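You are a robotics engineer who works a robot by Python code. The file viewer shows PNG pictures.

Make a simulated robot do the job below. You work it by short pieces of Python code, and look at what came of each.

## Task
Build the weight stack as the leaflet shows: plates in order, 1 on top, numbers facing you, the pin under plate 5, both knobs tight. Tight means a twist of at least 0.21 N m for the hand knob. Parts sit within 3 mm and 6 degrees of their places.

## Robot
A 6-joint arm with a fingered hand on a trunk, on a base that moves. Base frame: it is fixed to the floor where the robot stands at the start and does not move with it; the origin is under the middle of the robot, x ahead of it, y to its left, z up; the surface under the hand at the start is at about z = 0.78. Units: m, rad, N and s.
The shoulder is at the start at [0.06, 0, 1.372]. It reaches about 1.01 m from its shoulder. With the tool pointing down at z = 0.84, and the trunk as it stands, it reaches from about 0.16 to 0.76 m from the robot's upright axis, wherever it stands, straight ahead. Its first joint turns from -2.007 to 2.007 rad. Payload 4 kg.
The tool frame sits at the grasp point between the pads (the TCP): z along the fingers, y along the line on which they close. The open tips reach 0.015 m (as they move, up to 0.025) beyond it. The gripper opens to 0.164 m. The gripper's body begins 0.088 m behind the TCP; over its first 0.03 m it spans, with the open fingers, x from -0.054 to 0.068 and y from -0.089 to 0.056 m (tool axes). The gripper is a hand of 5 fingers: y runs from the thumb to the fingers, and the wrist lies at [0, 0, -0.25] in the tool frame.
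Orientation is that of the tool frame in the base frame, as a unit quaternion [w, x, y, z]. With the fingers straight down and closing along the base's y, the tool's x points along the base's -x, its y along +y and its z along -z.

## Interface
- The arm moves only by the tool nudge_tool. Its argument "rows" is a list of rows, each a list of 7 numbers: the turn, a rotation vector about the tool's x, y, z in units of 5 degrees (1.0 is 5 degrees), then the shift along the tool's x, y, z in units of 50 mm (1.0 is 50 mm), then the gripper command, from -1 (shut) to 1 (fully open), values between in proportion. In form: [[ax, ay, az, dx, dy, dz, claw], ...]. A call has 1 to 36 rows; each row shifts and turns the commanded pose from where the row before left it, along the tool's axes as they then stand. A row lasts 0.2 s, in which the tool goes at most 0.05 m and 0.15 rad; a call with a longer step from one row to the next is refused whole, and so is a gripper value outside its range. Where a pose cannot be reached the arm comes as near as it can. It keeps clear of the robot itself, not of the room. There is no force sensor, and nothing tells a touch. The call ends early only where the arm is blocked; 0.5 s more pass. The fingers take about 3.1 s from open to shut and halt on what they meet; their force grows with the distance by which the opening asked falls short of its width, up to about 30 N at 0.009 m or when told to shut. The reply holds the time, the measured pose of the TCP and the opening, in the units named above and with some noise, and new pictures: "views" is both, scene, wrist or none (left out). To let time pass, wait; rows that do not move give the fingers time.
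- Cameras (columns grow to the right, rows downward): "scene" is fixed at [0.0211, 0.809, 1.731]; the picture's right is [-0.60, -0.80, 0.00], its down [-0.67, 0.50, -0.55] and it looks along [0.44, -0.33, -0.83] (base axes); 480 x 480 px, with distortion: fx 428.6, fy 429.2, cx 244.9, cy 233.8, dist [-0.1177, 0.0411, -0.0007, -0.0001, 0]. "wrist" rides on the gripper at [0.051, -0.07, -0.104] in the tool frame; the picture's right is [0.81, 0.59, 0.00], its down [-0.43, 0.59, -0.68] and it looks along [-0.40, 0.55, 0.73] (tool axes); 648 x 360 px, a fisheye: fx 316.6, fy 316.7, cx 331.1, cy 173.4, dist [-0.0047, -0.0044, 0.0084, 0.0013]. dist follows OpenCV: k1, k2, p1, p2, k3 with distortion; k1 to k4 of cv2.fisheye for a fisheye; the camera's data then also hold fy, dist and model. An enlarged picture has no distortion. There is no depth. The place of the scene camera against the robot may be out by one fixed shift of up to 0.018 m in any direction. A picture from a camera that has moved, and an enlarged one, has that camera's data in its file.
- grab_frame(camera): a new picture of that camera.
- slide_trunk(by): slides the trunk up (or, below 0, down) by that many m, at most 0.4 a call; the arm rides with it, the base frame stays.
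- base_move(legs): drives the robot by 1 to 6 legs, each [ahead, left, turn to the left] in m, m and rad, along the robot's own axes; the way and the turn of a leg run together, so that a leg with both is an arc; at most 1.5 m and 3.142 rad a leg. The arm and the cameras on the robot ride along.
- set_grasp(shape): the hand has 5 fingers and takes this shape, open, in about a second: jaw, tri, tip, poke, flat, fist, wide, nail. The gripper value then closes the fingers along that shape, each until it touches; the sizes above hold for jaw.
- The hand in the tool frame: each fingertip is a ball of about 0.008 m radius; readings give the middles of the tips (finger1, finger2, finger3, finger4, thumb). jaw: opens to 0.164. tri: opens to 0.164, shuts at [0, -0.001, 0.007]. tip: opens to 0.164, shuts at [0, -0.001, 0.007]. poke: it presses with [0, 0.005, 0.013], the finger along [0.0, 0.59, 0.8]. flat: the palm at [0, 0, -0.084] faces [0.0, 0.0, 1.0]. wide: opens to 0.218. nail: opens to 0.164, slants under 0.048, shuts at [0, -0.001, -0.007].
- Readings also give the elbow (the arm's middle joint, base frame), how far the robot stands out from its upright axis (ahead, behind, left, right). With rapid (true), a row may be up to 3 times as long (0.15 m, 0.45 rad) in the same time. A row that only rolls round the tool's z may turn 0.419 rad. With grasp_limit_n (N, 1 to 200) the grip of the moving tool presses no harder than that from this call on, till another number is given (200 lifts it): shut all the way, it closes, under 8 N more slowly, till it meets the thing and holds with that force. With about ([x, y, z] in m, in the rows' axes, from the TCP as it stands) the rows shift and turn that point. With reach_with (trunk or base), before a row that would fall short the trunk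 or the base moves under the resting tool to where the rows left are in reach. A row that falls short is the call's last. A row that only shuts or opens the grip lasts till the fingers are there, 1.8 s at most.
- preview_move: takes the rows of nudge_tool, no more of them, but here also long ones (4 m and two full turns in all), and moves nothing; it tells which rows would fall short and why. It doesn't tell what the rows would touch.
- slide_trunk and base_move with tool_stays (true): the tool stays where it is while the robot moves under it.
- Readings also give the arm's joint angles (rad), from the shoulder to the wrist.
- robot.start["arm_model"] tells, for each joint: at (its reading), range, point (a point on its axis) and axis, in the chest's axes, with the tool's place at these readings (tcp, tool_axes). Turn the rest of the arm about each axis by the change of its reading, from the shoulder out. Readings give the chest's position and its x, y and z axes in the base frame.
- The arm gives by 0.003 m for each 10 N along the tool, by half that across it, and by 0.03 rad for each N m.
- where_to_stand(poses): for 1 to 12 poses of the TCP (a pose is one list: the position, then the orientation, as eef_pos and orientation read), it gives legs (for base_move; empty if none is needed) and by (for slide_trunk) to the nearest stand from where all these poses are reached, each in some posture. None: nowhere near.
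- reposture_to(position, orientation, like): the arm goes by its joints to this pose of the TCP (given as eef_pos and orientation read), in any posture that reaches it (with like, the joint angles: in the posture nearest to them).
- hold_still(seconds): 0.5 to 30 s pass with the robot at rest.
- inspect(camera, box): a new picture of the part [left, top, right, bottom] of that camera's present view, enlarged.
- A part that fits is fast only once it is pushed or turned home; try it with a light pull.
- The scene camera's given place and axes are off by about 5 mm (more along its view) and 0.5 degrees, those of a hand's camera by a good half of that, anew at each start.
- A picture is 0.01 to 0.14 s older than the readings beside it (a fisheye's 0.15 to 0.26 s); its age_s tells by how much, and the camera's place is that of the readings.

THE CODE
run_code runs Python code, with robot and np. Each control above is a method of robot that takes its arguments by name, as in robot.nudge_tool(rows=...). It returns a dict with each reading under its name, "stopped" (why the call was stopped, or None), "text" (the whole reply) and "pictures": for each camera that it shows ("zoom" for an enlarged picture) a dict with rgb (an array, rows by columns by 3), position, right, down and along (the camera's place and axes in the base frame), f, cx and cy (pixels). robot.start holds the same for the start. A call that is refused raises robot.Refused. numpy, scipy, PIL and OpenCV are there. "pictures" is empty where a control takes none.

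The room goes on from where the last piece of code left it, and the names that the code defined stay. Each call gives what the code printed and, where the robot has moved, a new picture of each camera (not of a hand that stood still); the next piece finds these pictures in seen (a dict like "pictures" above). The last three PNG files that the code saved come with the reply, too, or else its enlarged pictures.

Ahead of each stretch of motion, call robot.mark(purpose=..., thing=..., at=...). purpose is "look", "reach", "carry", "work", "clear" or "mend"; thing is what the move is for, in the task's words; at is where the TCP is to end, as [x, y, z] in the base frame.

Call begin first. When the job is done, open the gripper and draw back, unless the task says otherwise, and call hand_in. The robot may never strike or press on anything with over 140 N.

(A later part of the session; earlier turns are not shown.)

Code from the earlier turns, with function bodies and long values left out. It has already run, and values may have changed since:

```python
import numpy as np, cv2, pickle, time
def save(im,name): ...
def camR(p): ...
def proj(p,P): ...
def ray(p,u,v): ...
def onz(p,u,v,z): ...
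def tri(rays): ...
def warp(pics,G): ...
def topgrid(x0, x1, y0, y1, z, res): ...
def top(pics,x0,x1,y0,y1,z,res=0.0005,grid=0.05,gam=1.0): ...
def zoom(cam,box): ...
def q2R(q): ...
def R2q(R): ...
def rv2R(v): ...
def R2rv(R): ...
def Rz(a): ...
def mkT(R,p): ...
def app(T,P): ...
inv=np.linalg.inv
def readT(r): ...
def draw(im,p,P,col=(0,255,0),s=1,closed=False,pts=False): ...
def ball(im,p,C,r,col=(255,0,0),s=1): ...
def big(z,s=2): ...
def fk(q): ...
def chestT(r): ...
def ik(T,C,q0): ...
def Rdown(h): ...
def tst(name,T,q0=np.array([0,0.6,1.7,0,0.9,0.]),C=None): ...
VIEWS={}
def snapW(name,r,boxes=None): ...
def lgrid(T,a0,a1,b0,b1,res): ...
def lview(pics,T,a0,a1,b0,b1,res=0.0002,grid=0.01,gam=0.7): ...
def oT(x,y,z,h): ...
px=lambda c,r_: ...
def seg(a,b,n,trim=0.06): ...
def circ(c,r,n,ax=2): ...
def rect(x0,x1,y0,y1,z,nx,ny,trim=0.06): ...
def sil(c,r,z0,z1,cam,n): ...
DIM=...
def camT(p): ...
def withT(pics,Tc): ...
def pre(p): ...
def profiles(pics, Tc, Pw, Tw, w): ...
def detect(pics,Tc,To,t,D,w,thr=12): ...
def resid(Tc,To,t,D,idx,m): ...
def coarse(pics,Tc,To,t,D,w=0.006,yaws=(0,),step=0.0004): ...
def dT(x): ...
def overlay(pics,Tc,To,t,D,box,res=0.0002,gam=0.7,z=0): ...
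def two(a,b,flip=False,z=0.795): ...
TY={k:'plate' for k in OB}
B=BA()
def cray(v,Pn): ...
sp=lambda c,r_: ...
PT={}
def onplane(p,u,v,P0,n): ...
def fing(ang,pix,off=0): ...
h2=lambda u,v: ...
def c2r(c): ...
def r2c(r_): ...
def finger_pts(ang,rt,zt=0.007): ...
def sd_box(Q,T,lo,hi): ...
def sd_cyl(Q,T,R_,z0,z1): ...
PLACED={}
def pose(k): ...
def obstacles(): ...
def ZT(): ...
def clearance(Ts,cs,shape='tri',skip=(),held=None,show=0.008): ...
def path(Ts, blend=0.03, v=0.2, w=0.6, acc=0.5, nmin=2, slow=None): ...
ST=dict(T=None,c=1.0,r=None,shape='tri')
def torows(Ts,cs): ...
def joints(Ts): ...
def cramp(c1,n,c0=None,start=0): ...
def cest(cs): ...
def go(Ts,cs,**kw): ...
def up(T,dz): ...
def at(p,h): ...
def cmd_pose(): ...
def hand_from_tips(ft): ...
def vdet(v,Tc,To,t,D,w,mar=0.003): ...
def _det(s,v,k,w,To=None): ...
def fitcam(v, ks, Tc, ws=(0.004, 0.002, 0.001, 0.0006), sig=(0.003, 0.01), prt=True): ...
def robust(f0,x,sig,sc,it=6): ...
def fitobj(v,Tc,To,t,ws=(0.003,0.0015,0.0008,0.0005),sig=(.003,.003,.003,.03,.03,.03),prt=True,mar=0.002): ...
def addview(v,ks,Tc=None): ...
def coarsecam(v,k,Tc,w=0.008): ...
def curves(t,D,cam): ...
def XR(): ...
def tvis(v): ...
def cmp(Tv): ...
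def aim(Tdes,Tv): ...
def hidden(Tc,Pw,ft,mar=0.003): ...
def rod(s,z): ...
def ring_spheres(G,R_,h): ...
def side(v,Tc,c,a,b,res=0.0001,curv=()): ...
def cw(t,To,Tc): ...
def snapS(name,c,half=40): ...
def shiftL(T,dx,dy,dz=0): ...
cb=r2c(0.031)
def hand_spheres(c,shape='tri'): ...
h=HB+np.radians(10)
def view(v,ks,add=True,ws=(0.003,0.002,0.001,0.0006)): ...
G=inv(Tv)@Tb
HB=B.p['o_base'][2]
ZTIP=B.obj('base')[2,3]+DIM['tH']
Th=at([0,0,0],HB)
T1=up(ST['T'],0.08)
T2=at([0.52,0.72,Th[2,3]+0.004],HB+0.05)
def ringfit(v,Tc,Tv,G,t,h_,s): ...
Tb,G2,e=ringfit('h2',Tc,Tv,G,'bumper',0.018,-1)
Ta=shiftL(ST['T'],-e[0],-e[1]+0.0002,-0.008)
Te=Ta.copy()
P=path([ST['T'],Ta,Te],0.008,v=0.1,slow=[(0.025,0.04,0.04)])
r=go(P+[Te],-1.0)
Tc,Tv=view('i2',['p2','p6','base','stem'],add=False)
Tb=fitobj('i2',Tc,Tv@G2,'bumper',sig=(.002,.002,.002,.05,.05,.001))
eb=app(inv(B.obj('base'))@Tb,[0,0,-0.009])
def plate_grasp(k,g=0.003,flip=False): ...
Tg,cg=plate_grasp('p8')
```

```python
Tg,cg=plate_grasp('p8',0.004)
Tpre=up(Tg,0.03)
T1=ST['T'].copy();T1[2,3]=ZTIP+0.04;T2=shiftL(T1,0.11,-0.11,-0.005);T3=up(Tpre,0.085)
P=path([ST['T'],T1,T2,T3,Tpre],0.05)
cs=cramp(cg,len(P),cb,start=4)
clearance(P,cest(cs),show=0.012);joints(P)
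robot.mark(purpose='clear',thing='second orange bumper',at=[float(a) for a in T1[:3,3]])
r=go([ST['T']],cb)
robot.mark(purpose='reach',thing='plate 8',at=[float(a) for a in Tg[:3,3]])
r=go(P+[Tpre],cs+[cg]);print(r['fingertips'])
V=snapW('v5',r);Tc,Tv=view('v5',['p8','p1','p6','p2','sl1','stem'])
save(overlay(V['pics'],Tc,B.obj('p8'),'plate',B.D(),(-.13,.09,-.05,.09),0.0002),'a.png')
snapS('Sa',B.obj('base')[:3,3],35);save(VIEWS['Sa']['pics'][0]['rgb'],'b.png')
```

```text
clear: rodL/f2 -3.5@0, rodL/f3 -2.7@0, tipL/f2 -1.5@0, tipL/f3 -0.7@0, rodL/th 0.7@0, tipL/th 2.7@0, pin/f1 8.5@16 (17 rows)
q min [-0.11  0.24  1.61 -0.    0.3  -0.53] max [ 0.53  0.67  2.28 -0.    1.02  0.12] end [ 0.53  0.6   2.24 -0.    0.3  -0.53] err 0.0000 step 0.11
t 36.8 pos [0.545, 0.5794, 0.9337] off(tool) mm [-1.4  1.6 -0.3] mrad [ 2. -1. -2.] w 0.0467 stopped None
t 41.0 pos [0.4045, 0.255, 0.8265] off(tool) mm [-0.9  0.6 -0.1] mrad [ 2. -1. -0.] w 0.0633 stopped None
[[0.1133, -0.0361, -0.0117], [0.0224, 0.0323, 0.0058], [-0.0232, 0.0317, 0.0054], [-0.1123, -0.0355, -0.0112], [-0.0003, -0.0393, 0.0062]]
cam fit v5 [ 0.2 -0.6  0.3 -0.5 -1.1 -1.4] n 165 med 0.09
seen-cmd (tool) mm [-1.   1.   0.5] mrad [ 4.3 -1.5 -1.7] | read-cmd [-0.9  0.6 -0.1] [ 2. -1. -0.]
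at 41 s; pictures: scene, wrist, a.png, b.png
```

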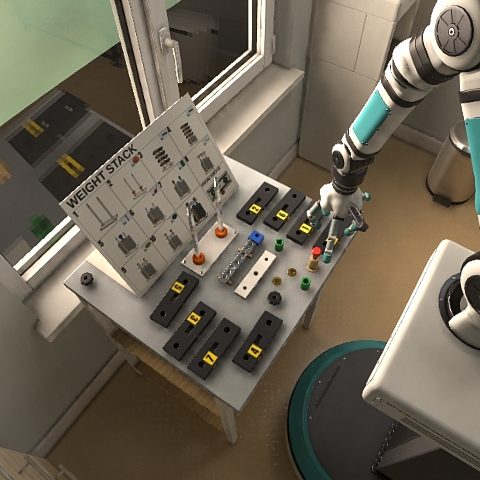

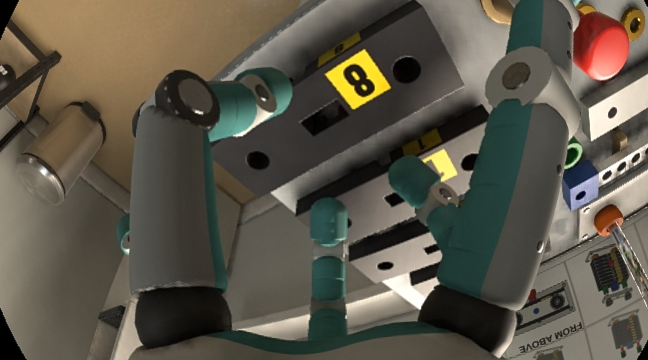

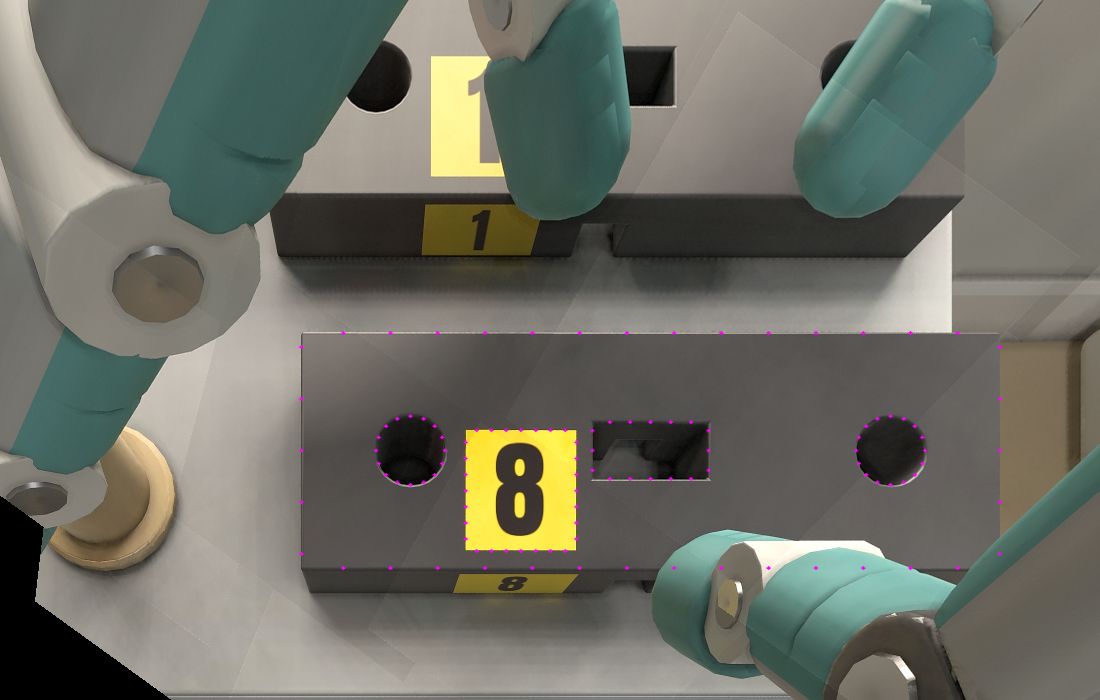

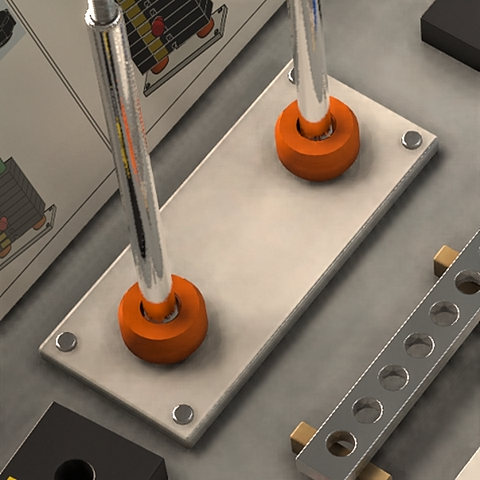

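```python
Tg,cg=plate_grasp('p8',0.004)
Tgc=aim(Tg,Tv);Tgc[:3,:3]=Tg[:3,:3];Tgc[2,3]=Tg[2,3]
P=path([ST['T'],Tgc],v=0.1)
r=go(P,cg)
r=go([ST['T']],-1.0,grasp_limit_n=200);print(r['fingertips'])
V=snapW('g8',r);Tc,Tv=view('g8',['p1','p6','p2','sl1','stem'],add=False)
Tb=fitobj('g8',Tc,B.obj('p8'),'plate');G=inv(Tv)@Tb;print(G)
save(overlay(V['pics'],Tc,Tb,'plate',B.D(),(-.13,.09,-.05,.07),0.0002),'a.png')
```

```text
t 42.1 pos [0.4025, 0.255, 0.7968] off(tool) mm [-1.2 -0.2 -0.4] mrad [ 2. -1. -1.] w 0.0633 stopped None
t 43.4 pos [0.4028, 0.2548, 0.7957] off(tool) mm [-1.5 -0.   0.7] mrad [ 2. -1. -1.] w 0.0507 stopped None
[[0.1128, -0.035, -0.0106], [0.0173, 0.0242, 0.0059], [-0.0161, 0.025, 0.0064], [-0.1112, -0.0369, -0.009], [0.0002, -0.0346, 0.0064]]
cam fit g8 [ 0.  -0.1 -0.4  0.3 -0.9 -1.4] n 20 med 0.02
seen-cmd (tool) mm [-1.   1.4 -0.3] mrad [ 3.8 -1.9 -3.5] | read-cmd [-1.5 -0.   0.7] [ 2. -1. -1.]
obj fit plate [ 0.  -0.2  0.2  0.4  2.1  0.4] +- [0.1 0.1 0.2 6.1 3.1 2.4] n 95 med 0.08
[[-1.     -0.0031 -0.004   0.    ]
 [-0.0031  1.     -0.0042 -0.0043]
 [ 0.004  -0.0042 -1.      0.001 ]
 [ 0.      0.      0.      1.    ]]
at 43 s; pictures: scene, wrist, a.png
```

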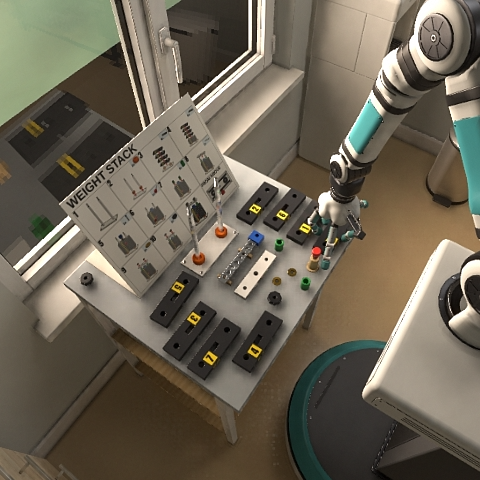

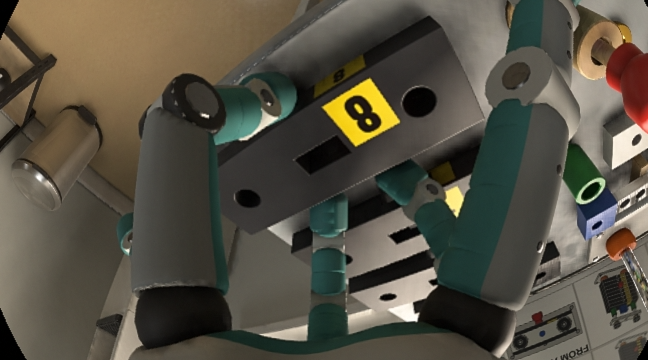

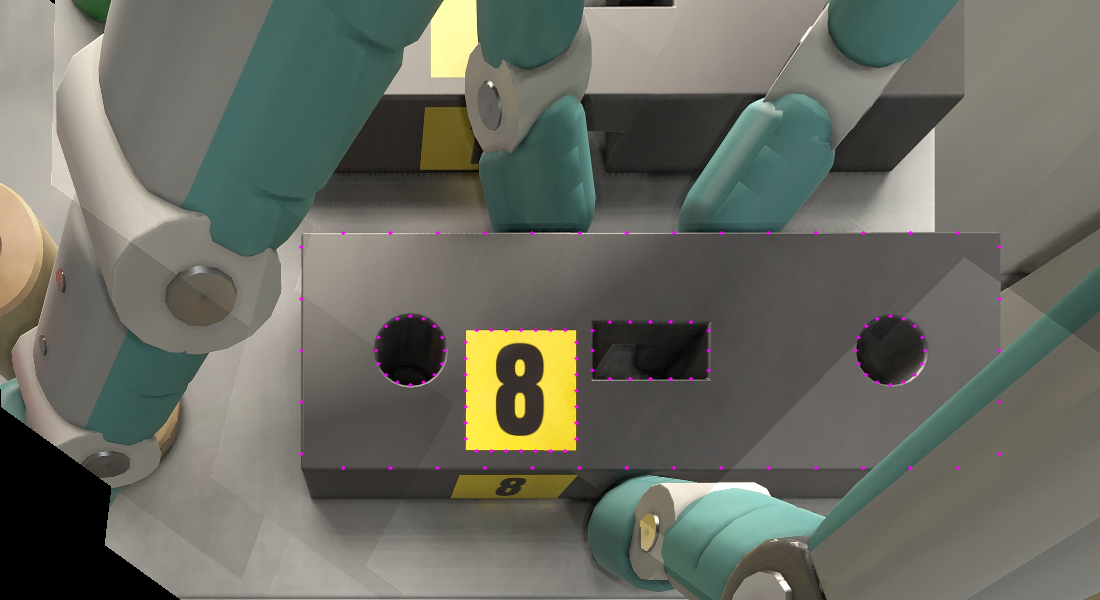

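```python
def box_spheres(G,a,b,h_,rad=0.003):
    o=[]
    for x in np.linspace(-a+rad,a-rad,15):
        for y in np.linspace(-b+rad,b-rad,5):
            for z in(-rad,-h_+rad): o.append([x,y,z])
    return np.c_[app(G,o),np.full(len(o),rad)]
def stackT(z):
    T=B.obj('base').copy();T[2,3]=z;return T
def ZB(): return B.obj('base')[2,3]
def plate_hover(G): return stackT(ZTIP+0.016+0.008)@inv(G)
Th=plate_hover(G)
T1=up(ST['T'],0.10);T2=shiftL(Th,0.05,-0.065,0.003)
P=path([ST['T'],T1,T2,Th],0.06,acc=0.4)
PLACED['p8']=stackT(ZB()+0.018+0.016)
clearance(P,[r2c(0.033)]*len(P),'held',held=box_spheres(G,.07,.0235,.016),show=0.012);joints(P)
Te=Th.copy();Te[2,3]=ZTIP-0.068
for s_ in('tri','held'): clearance([Te],[r2c(0.033)],s_,show=0.012)
robot.mark(purpose='carry',thing='plate 8',at=[float(a) for a in Te[:3,3]])
r=go(P+[Th],-1.0);print(r['fingertips'])
V=snapW('h8',r)
def platefit(v,Tc,Tv,G,t='plate',h_=0.016):
    Tb=fitobj(v,Tc,Tv@G,t,ws=(0.004,0.002,0.001,0.0005),sig=(.003,.003,.003,.05,.05,.05),mar=0.001);G2=inv(Tv)@Tb;L=inv(B.obj('base'))@Tb
    print('G',G2[:3,3],'rel: holes L,R at bottom',[((app(L,[s*0.048,0,-h_])-[s*0.048,0,DIM['tH']])*1000).round(2) for s in(-1,1)],'rot mrad',(1000*R2rv(L[:3,:3])).round(1))
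    Tbs=B.obj('base');sh=np.vstack([app(Tbs,circ([s*0.048,0,DIM['rH']],0.0053,24)[0]) for s in(-1,1)])
    save(side(v,Tc,Tb[:3,3]-[0,0,0.02],0.09,0.07,res=0.00016,curv=[cw('rods',Tbs,Tc),cw(t,Tb,Tc),sh]),'a.png')
    return Tb,G2
```

```text
clear: tipL/held 8.0@13, tipR/held 8.0@13, table/held 9.2@0, table/f2 11.6@0, table/f3 11.6@0, table/th 11.6@0, tipR/f3 11.6@11 (14 rows)
q min [-0.04  0.33  1.58 -0.01  0.26 -0.52] max [ 0.52  0.65  2.28 -0.01  1.02  0.04] end [-0.04  0.55  1.58 -0.01  1.02  0.04] err 0.0000 step 0.11
clear: tipR/f4 2.7@0, tipL/f1 2.9@0 (1 rows)
clear: tipR/f4 0.9@0, tipL/f1 1.1@0, rodR/f4 11.5@0, rodL/f1 11.7@0 (1 rows)
t 47.6 pos [0.5643, 0.5382, 1.0327] off(tool) mm [0.8 0.1 0.6] mrad [-3.  3.  1.] w 0.05 stopped None
[[0.1, -0.0317, -0.0001], [0.0144, 0.0235, 0.006], [-0.0151, 0.0233, 0.0052], [-0.0889, -0.0295, 0.0047], [-0.0001, -0.0349, 0.006]]
at 48 s; pictures: scene, wrist, 415_zoom.png, 416_zoom.png, 417_zoom.png
```

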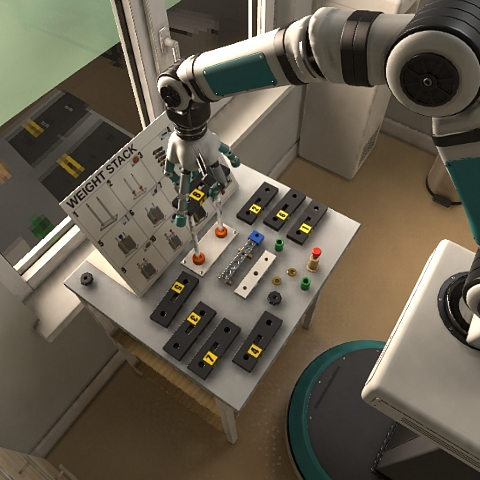

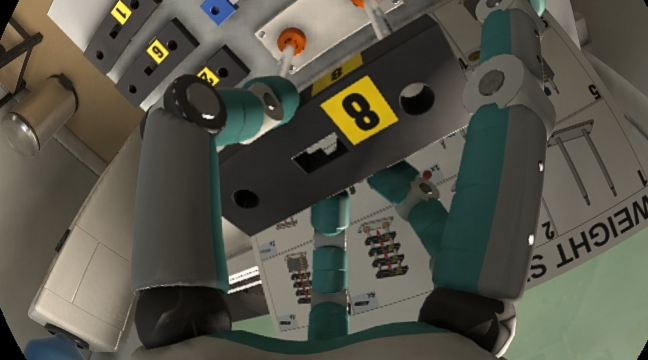

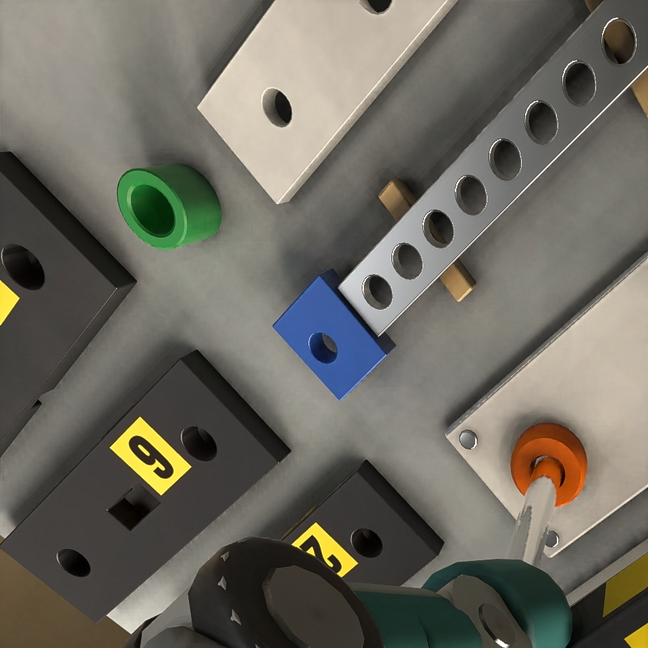

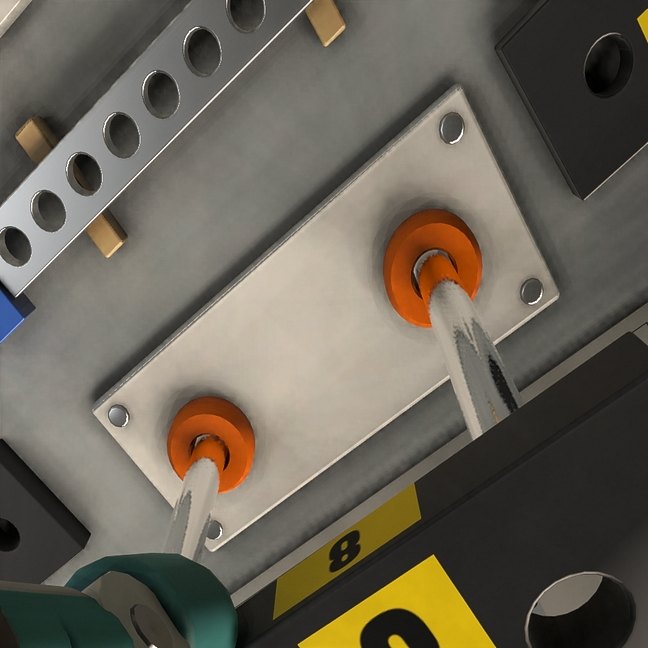

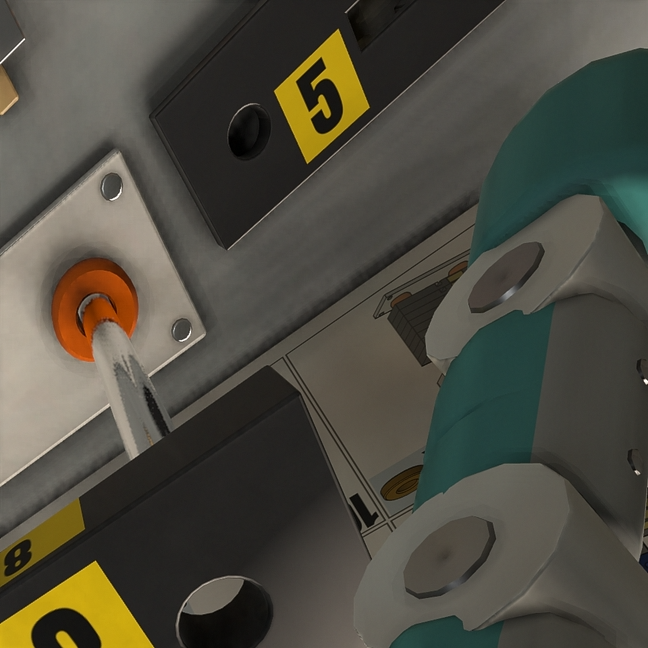

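```python
Tc,Tv=view('h8',['p1','p2','p6','p5','base','stem','bar'])
Tb,G2=platefit('h8',Tc,Tv,G)
snapS('Sa',Tb[:3,3],50);Ts_=B.cam('S0');Tbs=B.obj('base')
save(side('Sa',Ts_,Tb[:3,3]-[0,0,0.01],0.08,0.07,res=0.00016,curv=[cw('rods',Tbs,Ts_),cw('plate',Tb,Ts_)]),'b.png')
```

```text
cam fit h8 [-0.  -0.6  1.1 -1.3 -1.3 -0.9] n 502 med 0.09
seen-cmd (tool) mm [0.1 1.7 0.7] mrad [-1.6  2.   0.5] | read-cmd [0.8 0.1 0.6] [-3.  3.  1.]
obj fit plate [  0.2  -0.8  -0.1  15.1 -15.8   2. ] +- [0.1 0.2 0.2 6.7 3.4 2.4] n 94 med 0.08
G [-0.0002 -0.0052  0.0011] rel: holes L,R at bottom [array([0.39, 1.04, 6.52]), array([0.38, 1.16, 7.85])] rot mrad [ 16.7 -13.8   1.4]
at 48 s; pictures: a.png, b.png
```

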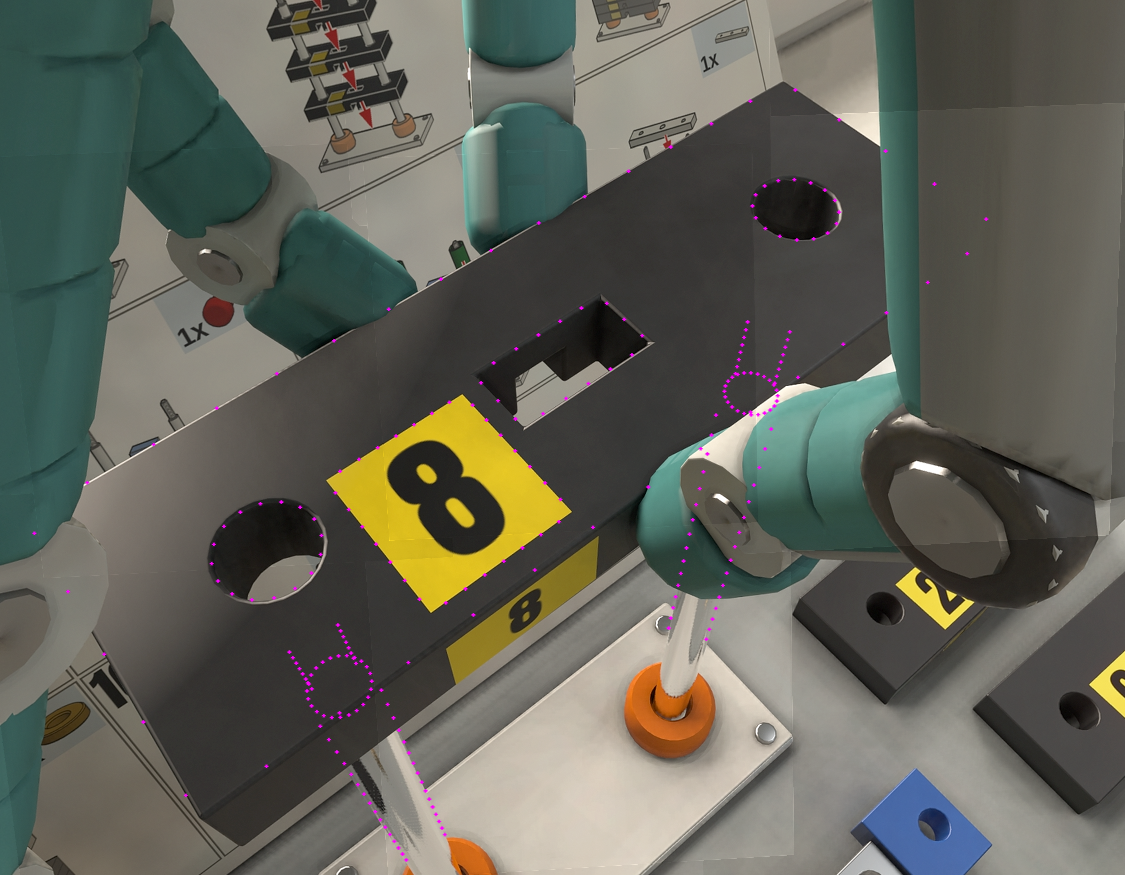

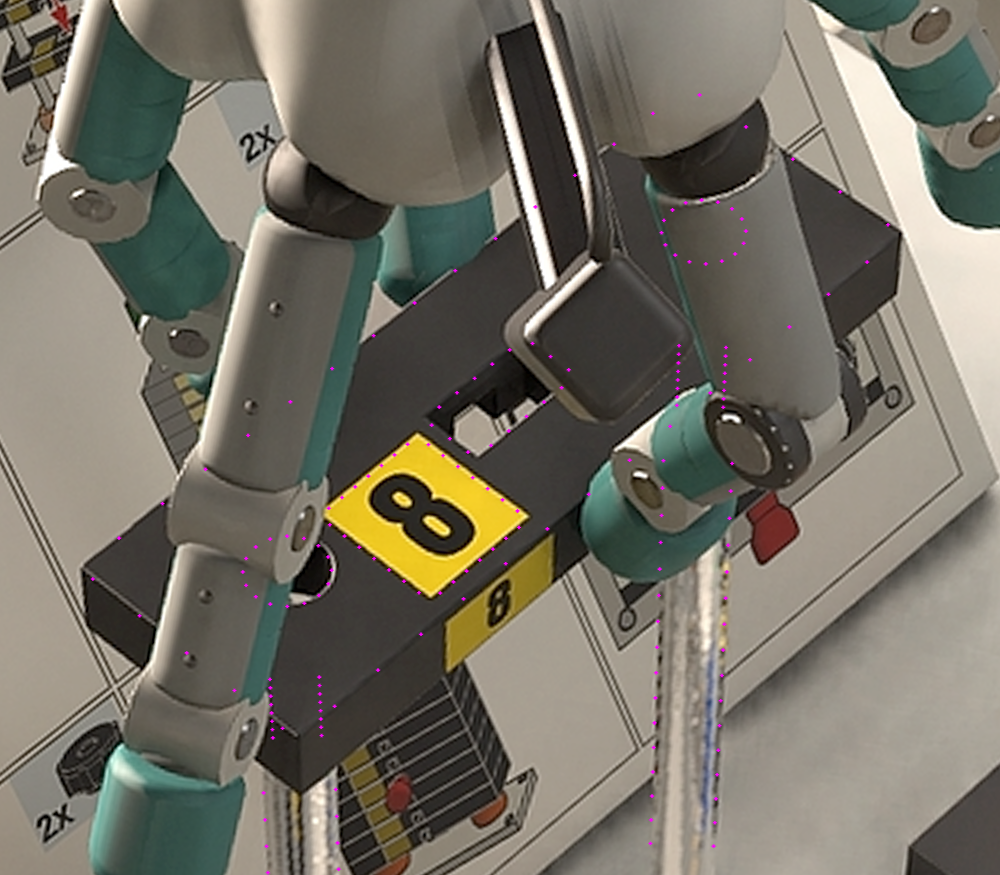

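```python
def thread_path(Tb,depth,h_=0.016,zend=None):
    Ta=stackT(ZTIP+h_+0.001)@inv(Tb)@ST['T'];Te=Ta.copy();Te[2,3]=ZTIP-depth if zend is None else zend
    return path([ST['T'],Ta,Te],0.008,v=0.1,slow=[(0.024,0.038,0.035)]),Te
P,Te=thread_path(Tb,0.064);print(len(P))
r=go(P+[Te],-1.0);print(r['fingertips'])
def snapW(name,r,boxes=None,low=False):
    full=robot.grab_frame(camera='wrist')['pictures']['wrist']
    if boxes is None:
        boxes=[[l,t,l+120,t+120] for l in range(60,520,100) for t in (0,100,200)]+[[l,0,l+200,20] for l in (130,230,330)]
        if low: boxes+=[[l,240,l+120,360] for l in range(60,520,100)]+[[528,t,648,t+120] for t in(0,100,200)]
    pics=[zoom('wrist',b) for b in boxes]
    VIEWS[name]=dict(r={k:v for k,v in r.items() if k!='pictures'},T=readT(r),full=full,pics=pics)
    save(np.zeros((8,8,3)),'a.png')
    return VIEWS[name]
V=snapW('i8',r,low=True);Tc,Tv=view('i8',['p1','p2','p6','base','stem'],add=False)
Tb,G3=platefit('i8',Tc,Tv,G2)
snapS('Sa',rod(-1,ZTIP)[:3,3],40);save(big(VIEWS['Sa']['pics'][0]),'b.png')
```

```text
7
t 49.6 pos [0.5626, 0.5366, 0.9434] off(tool) mm [-0.3 -1.2  1. ] mrad [-3. -3. -0.] w 0.0499 stopped None
[[0.1, -0.0317, -0.0001], [0.016, 0.0228, 0.0062], [-0.0157, 0.0218, 0.005], [-0.0889, -0.0295, 0.0047], [-0.0001, -0.0349, 0.006]]
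cam fit i8 [-0.2  0.  -0.5 -0.5 -0.6  0.4] n 391 med 0.09
seen-cmd (tool) mm [-0.2  0.5  0.1] mrad [-2.5 -3.1 -0.4] | read-cmd [-0.3 -1.2  1. ] [-3. -3. -0.]
obj fit plate [ 0.  -0.3 -0.3  4.6  8.4 -0.4] +- [0.1 0.1 0.2 6.7 3.5 2.5] n 90 med 0.08
G [-0.0003 -0.0054  0.0014] rel: holes L,R at bottom [array([  0.39,  -1.42, -81.23]), array([  0.39,  -1.36, -81.55])] rot mrad [5.5 3.4 0.6]
at 50 s; pictures: scene, wrist, a.png, b.png
```

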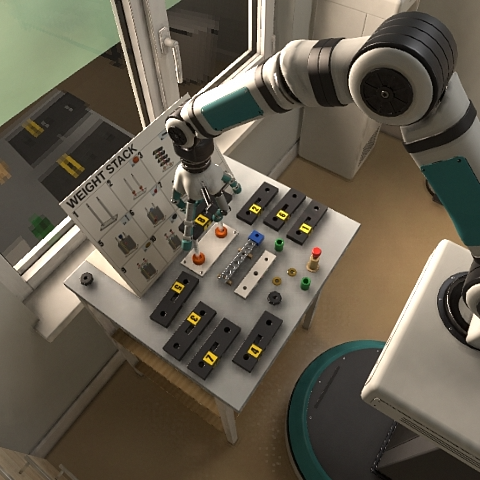

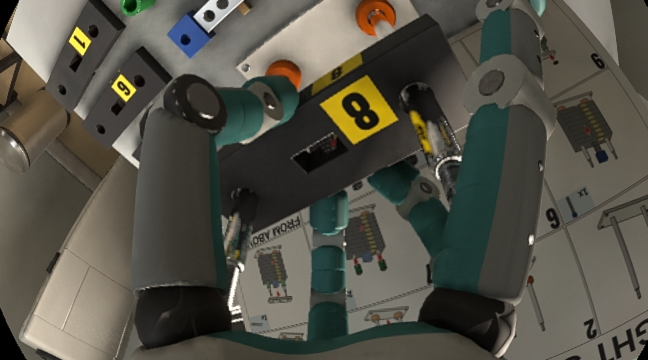

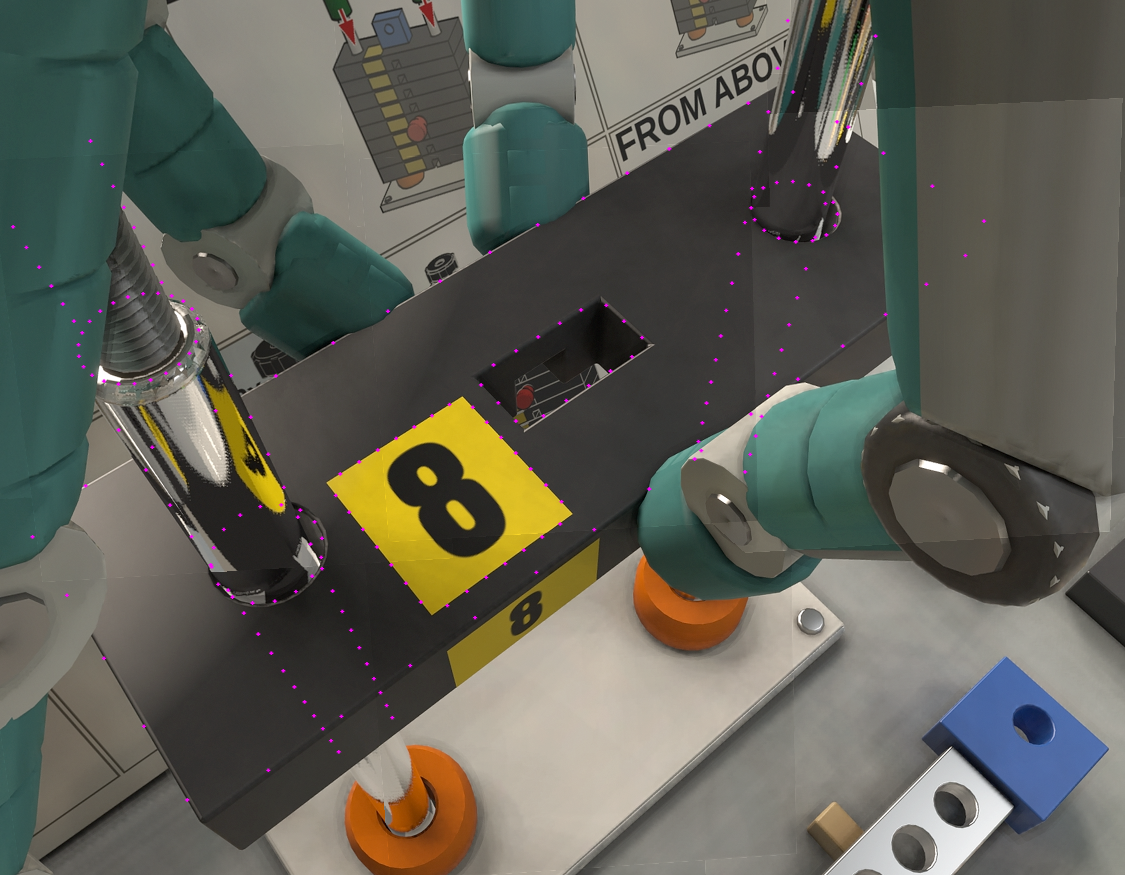

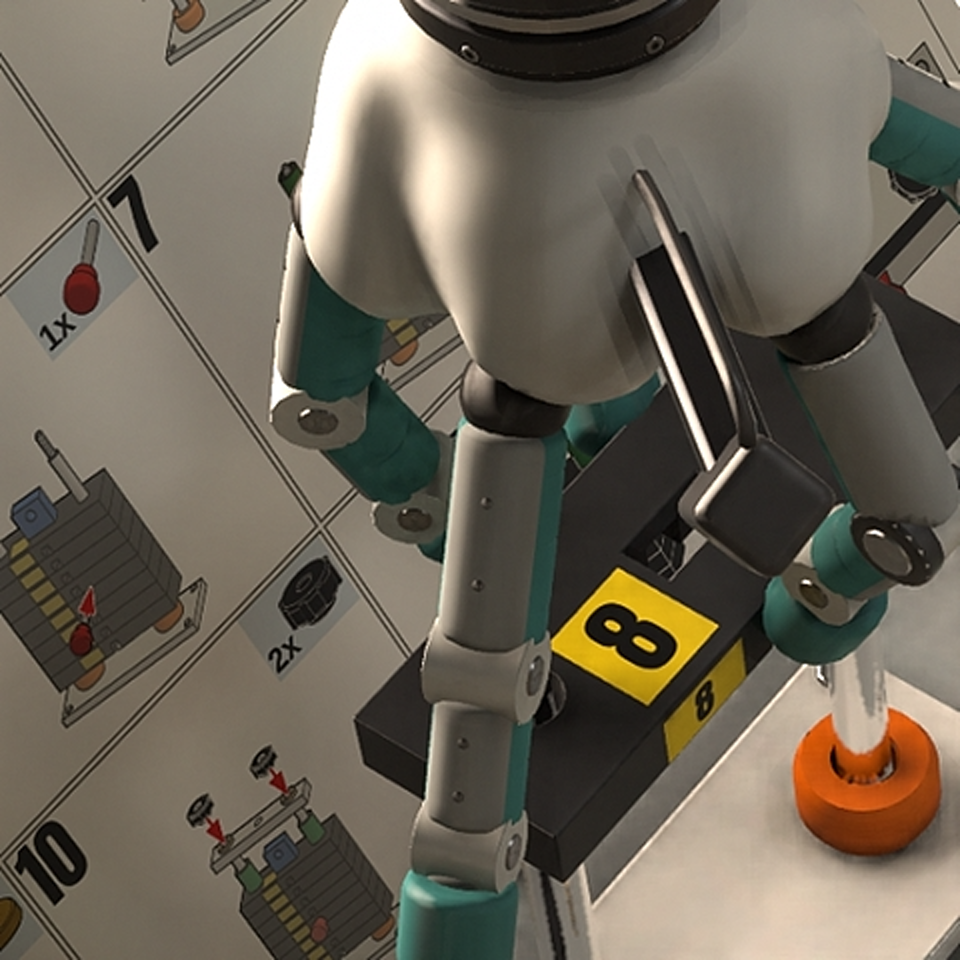

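```python
Tg,cg=plate_grasp('p7',0.0032)
T1=ST['T'].copy();T1[2,3]=ZTIP+0.04
robot.mark(purpose='clear',thing='plate 8',at=[float(a) for a in T1[:3,3]])
r=go([ST['T']],cg);print(r['fingertips'])
V=snapW('r8',r);Tc,Tv=view('r8',['p1','p2','p6','stem'],add=False)
Tb=fitobj('r8',Tc,PLACED['p8'],'plate');L=inv(B.obj('base'))@Tb;print(L[:3,3]*1000,R2rv(L[:3,:3]))
save(side('r8',Tc,Tb[:3,3],0.09,0.07,res=0.0002,curv=[cw('plate',Tb,Tc)]),'a.png')
for s_ in('tri','held'): clearance([Tg],[cg],s_,show=0.012)
```

```text
t 51.1 pos [0.5624, 0.5373, 0.9453] off(tool) mm [ 0.4 -1.2 -0.9] mrad [-1. -2. -3.] w 0.0611 stopped None
[[0.1112, -0.0363, -0.0088], [0.0225, 0.0317, 0.0055], [-0.0217, 0.0311, 0.0068], [-0.1096, -0.0358, -0.0083], [-0.0001, -0.0392, 0.0065]]
cam fit r8 [-0.  -0.2 -0.3 -0.9 -1.  -0.1] n 340 med 0.09
seen-cmd (tool) mm [-0.5 -0.2  0.4] mrad [-1.1 -4.  -1.1] | read-cmd [ 0.4 -1.2 -0.9] [-1. -2. -3.]
obj fit plate [-1.  -0.7  0.5 -4.4 -1.8 11.5] +- [ 0.1  0.2  0.5 11.7 11.   3.6] n 83 med 0.08
[-0.8925 -0.7882 34.5053] [-0.0044 -0.0018  0.0114]
clear: table/f2 1.8@0, table/f3 1.8@0, table/th 1.8@0, p7/f2 1.9@0, p7/f3 1.9@0, p7/th 1.9@0, p3/f3 3.2@0, p3/f2 3.3@0, p4/th 4.7@0, p4/f4 9.6@0 (1 rows)
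clear: table/f2 1.8@0, table/f3 1.8@0, table/th 1.8@0, p7/f2 1.9@0, p7/f3 1.9@0, p7/th 1.9@0, p3/f3 3.2@0, p3/f2 3.3@0, table/f1 3.3@0, table/f4 3.3@0, p4/th 4.7@0, p7/f1 7.7@0, p7/f4 7.7@0 (1 rows)
at 51 s; pictures: scene, wrist, a.png
```

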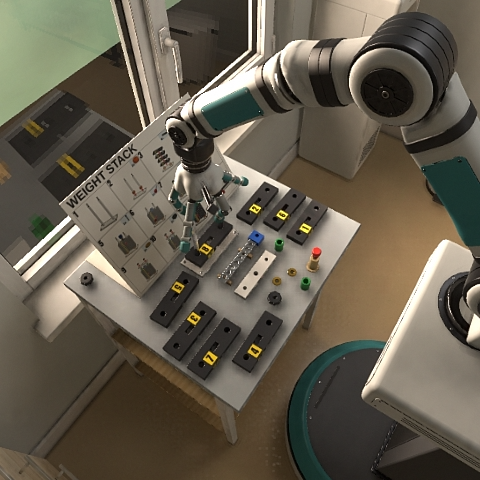

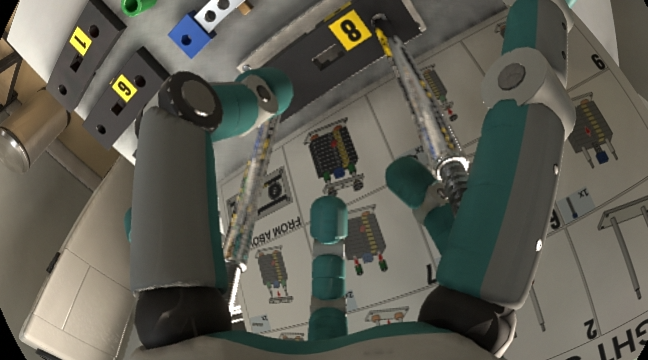

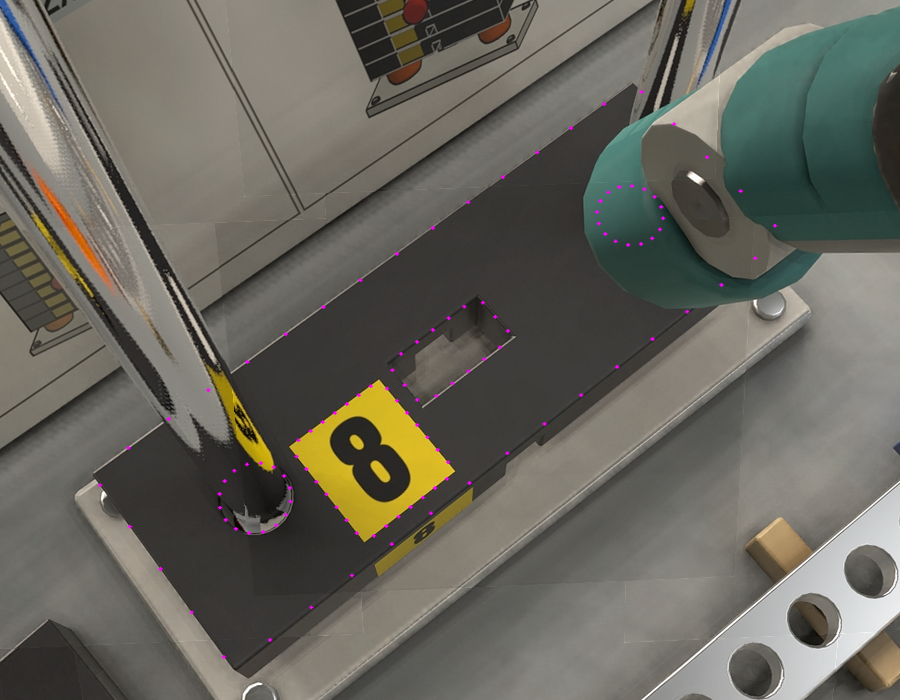

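```python
PLACED['p8']=Tb.copy()
def reach_path(Tg,hz=0.03,via=None):
    Tpre=up(Tg,hz);T1=ST['T'].copy();T1[2,3]=ZTIP+0.04
    d=app(inv(B.obj('base')),Tg[:3,3]);u=np.array([d[0],d[1]]);u=u/np.linalg.norm(u)
    T2=shiftL(T1,*(via if via is not None else 0.125*u),-0.004);T3=up(Tpre,0.08)
    f=0.4;T2[:3,:3]=T1[:3,:3]@rv2R(f*R2rv(T1[:3,:3].T@Tg[:3,:3]))
    return path([ST['T'],T1,T2,T3,Tpre],0.05),Tpre
P,Tpre=reach_path(Tg)
clearance(P,[cg]*len(P),show=0.012);joints(P)
robot.mark(purpose='reach',thing='plate 7',at=[float(a) for a in Tg[:3,3]])
r=go(P+[Tpre],cg)
V=snapW('v7',r);Tc,Tv=view('v7',['p7','p3','p4','p5','bar','kn1'])
save(overlay(V['pics'],Tc,B.obj('p7'),'plate',B.D(),(-.1,.1,-.06,.09),0.00025),'a.png')
```

```text
clear: all over 12 mm (15 rows)
q min [-0.5   0.38  1.57 -0.    0.45  0.02] max [-0.03  0.71  2.01  0.01  1.05  0.51] end [-0.5   0.71  1.98 -0.    0.45  0.51] err 0.0000 step 0.08
t 54.5 pos [0.3381, 0.6813, 0.8261] off(tool) mm [0.8 0.3 0.3] mrad [-1. -2. -4.] w 0.0612 stopped None
cam fit v7 [-0.5  3.  -2.5  0.3 -2.3 -0.8] n 278 med 0.11
seen-cmd (tool) mm [ 0.5 -0.1 -3.5] mrad [ 1.9 -3.8 -3.4] | read-cmd [0.8 0.3 0.3] [-1. -2. -4.]
at 55 s; pictures: scene, wrist, a.png
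```

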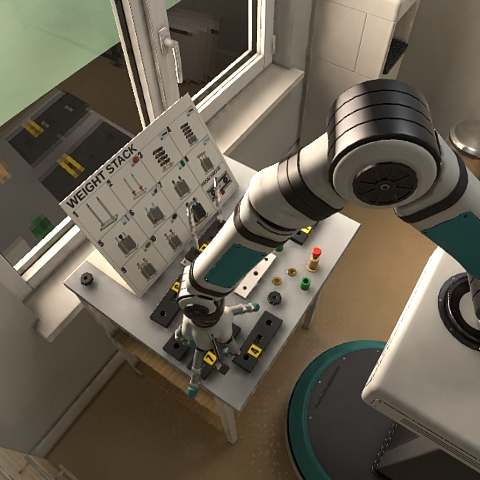

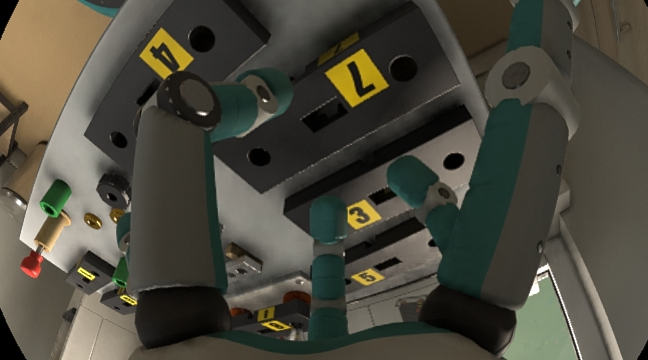

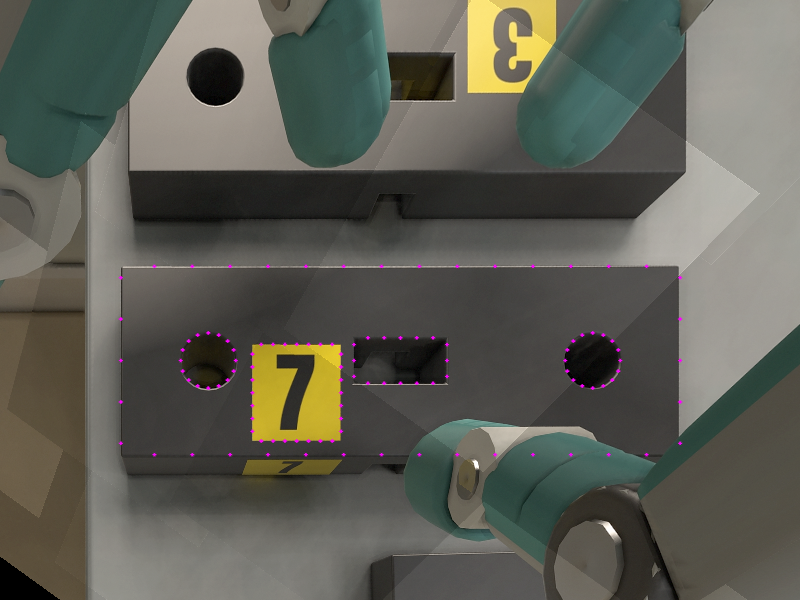

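```python
for v_ in('v7','i1'): B.pri['v_'+v_]=(np.zeros(6),np.array([.003]*3+[.003]*3))
B.solve(it=3);HB=B.p['o_base'][2];ZTIP=ZB()+DIM['tH']
def grip_plate(k,Tv,g,flip=False,refs=()):
    Tg,cg=plate_grasp(k,g,flip)
    Tgc=Tg.copy()
    if Tv is not None: Tgc[:2,3]=aim(Tg,Tv)[:2,3]
    r=go(path([ST['T'],Tgc],v=0.1),ST['c'])
    r=go([ST['T']],-1.0);print(r['fingertips'])
    V=snapW('g'+k,r);Tc,Tv=view('g'+k,list(refs),add=False)
    Tb=fitobj('g'+k,Tc,B.obj(k),'plate');G=inv(Tv)@Tb;print('G',G[:3,3],(1000*R2rv(G[:3,:3]@np.diag([-1,1,-1]))).round(1))
    assert 0.045<r['gripper_width']<0.056 and abs(G[2,3])<0.004
    return G
def carry_plate(k,G,n,refs,via=None,lift=0.10):
    Th=plate_hover(G)
    d=app(inv(B.obj('base')),ST['T'][:3,3]);u=np.array([d[0],d[1]]);u=u/np.linalg.norm(u)
    T1=up(ST['T'],lift);T2=shiftL(Th,*(via if via is not None else 0.085*u),0.004)
    P=path([ST['T'],T1,T2,Th],0.06,acc=0.4)
    keep=dict(PLACED);PLACED[k]=stackT(ZB()+0.018+0.016*n)
    clearance(P,[r2c(0.033)]*len(P),'held',held=box_spheres(G,.07,.0235,.016),show=0.008)
    robot.mark(purpose='carry',thing='plate '+k[1],at=[float(a) for a in (Th[0,3],Th[1,3],max(ZTIP-0.064,ZB()+0.018+0.016*n))])
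    r=go(P+[Th,Th],-1.0)
    V=snapW('h'+k,r);Tc,Tv=view('h'+k,refs,add=False)
    return platefit('h'+k,Tc,Tv,G)
G=grip_plate('p7',tvis('v7'),0.0032,refs=['p3','p4','p5'])
Tb,G2=carry_plate('p7',G,2,['p1','p2','p6','p5','base','stem','bar'])
```

```text
t 55.6 pos [0.3367, 0.6789, 0.7975] off(tool) mm [-1.  -1.9 -1.1] mrad [-4. -2. -4.] w 0.0611 stopped None
t 56.9 pos [0.3371, 0.679, 0.7948] off(tool) mm [-1.  -1.5  1.6] mrad [ 0. -3. -4.] w 0.0506 stopped None
[[0.1019, -0.0332, -0.0017], [0.0163, 0.0257, 0.0054], [-0.0154, 0.0255, 0.005], [-0.1022, -0.0326, -0.0017], [-0.0003, -0.0327, 0.0054]]
cam fit gp7 [ 0.6 -0.5 -0.1 -1.   0.7 -1.7] n 124 med 0.10
seen-cmd (tool) mm [-0.9 -0.1  1.3] mrad [ 0.2 -2.8 -3.3] | read-cmd [-1.  -1.5  1.6] [ 0. -3. -4.]
obj fit plate [ 0.2  0.4 -0.2  3.6  0.2  2.7] +- [0.1 0.2 0.2 5.9 3.2 2.6] n 93 med 0.06
G [ 0.0009 -0.0032 -0.0003] [-3.8  3.   0.6]
clear: all over 8 mm (13 rows)
t 60.0 pos [0.5622, 0.537, 1.0333] off(tool) mm [ 1.1 -1.2 -1.3] mrad [-5.  1. -1.] w 0.0497 stopped None
cam fit hp7 [-0.5 -1.   0.4  2.9  1.2 -0.9] n 509 med 0.09
seen-cmd (tool) mm [-0.  -1.1 -0.2] mrad [-1.6  3.8 -1.1] | read-cmd [ 1.1 -1.2 -1.3] [-5.  1. -1.]
obj fit plate [ -0.1  -0.6  -1.2   3.5 -33.3  -2. ] +- [0.1 0.2 0.3 6.9 3.6 2.4] n 95 med 0.08
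G [ 0.0011 -0.0038  0.0009] rel: holes L,R at bottom [array([ 0.41, -1.55,  5.62]), array([ 0.36, -1.65,  8.45])] rot mrad [  5.2 -29.5  -0.9]
at 60 s; pictures: scene, wrist, a.png
```

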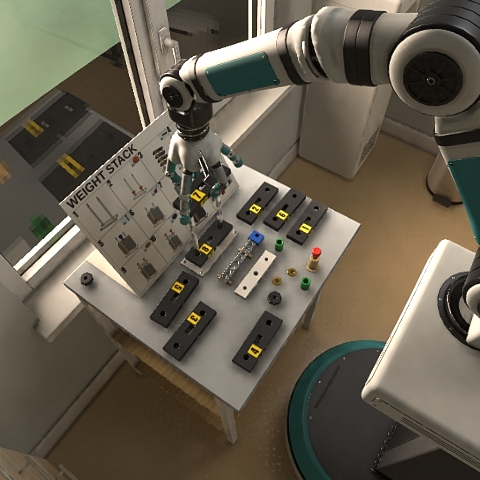

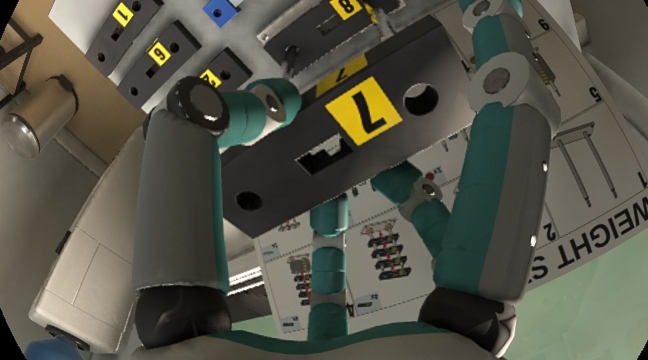

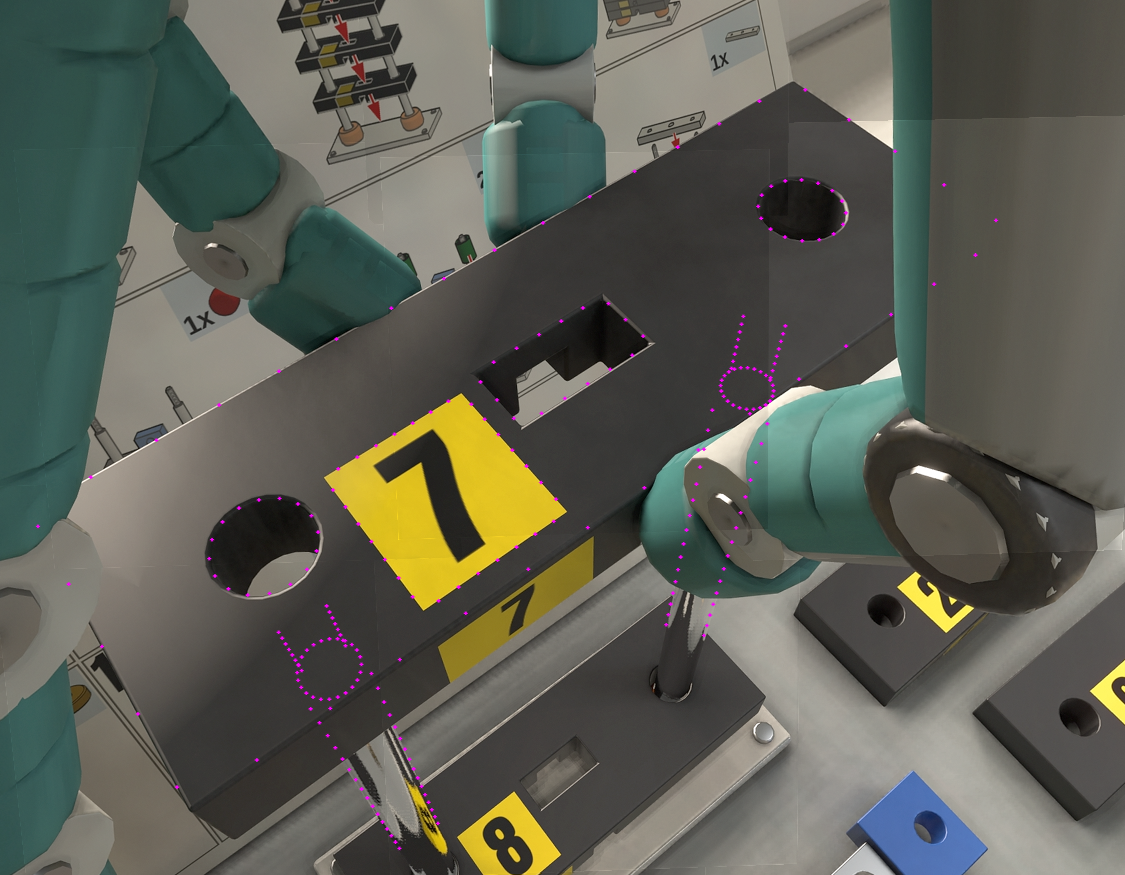

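```python
ZSH=ZB()+DIM['rH']
Ta=stackT(ZTIP+0.016+0.001)@inv(Tb)@ST['T'];Tm=up(Ta,-0.019)
r=go(path([ST['T'],Ta,Tm],0.008,v=0.06)+[Tm,Tm],-1.0)
V=snapW('mp7',r);Tc,Tv=view('mp7',['p1','p2','p6','p5','base','stem','bar'],add=False)
Tb,G2=platefit('mp7',Tc,Tv,G2)
```

```text
t 61.3 pos [0.5646, 0.5358, 1.0075] off(tool) mm [-0.6 -1.  -0.6] mrad [-4. -6. -1.] w 0.05 stopped None
cam fit mp7 [ 1.2  0.2 -0.6 -0.1  0.7  0.1] n 496 med 0.09
seen-cmd (tool) mm [-0.4 -0.6 -0.4] mrad [-3.3 -5.3 -0.4] | read-cmd [-0.6 -1.  -0.6] [-4. -6. -1.]
obj fit plate [ 0.2 -0.5  0.   5.3  8.1 -1.3] +- [0.1 0.1 0.2 6.7 3.4 2.4] n 96 med 0.08
G [ 0.0009 -0.0042  0.0008] rel: holes L,R at bottom [array([  0.51,   0.24, -17.84]), array([  0.51,   0.05, -17.75])] rot mrad [ 7.  -1.  -1.9]
at 61 s; pictures: scene, wrist, a.png
```

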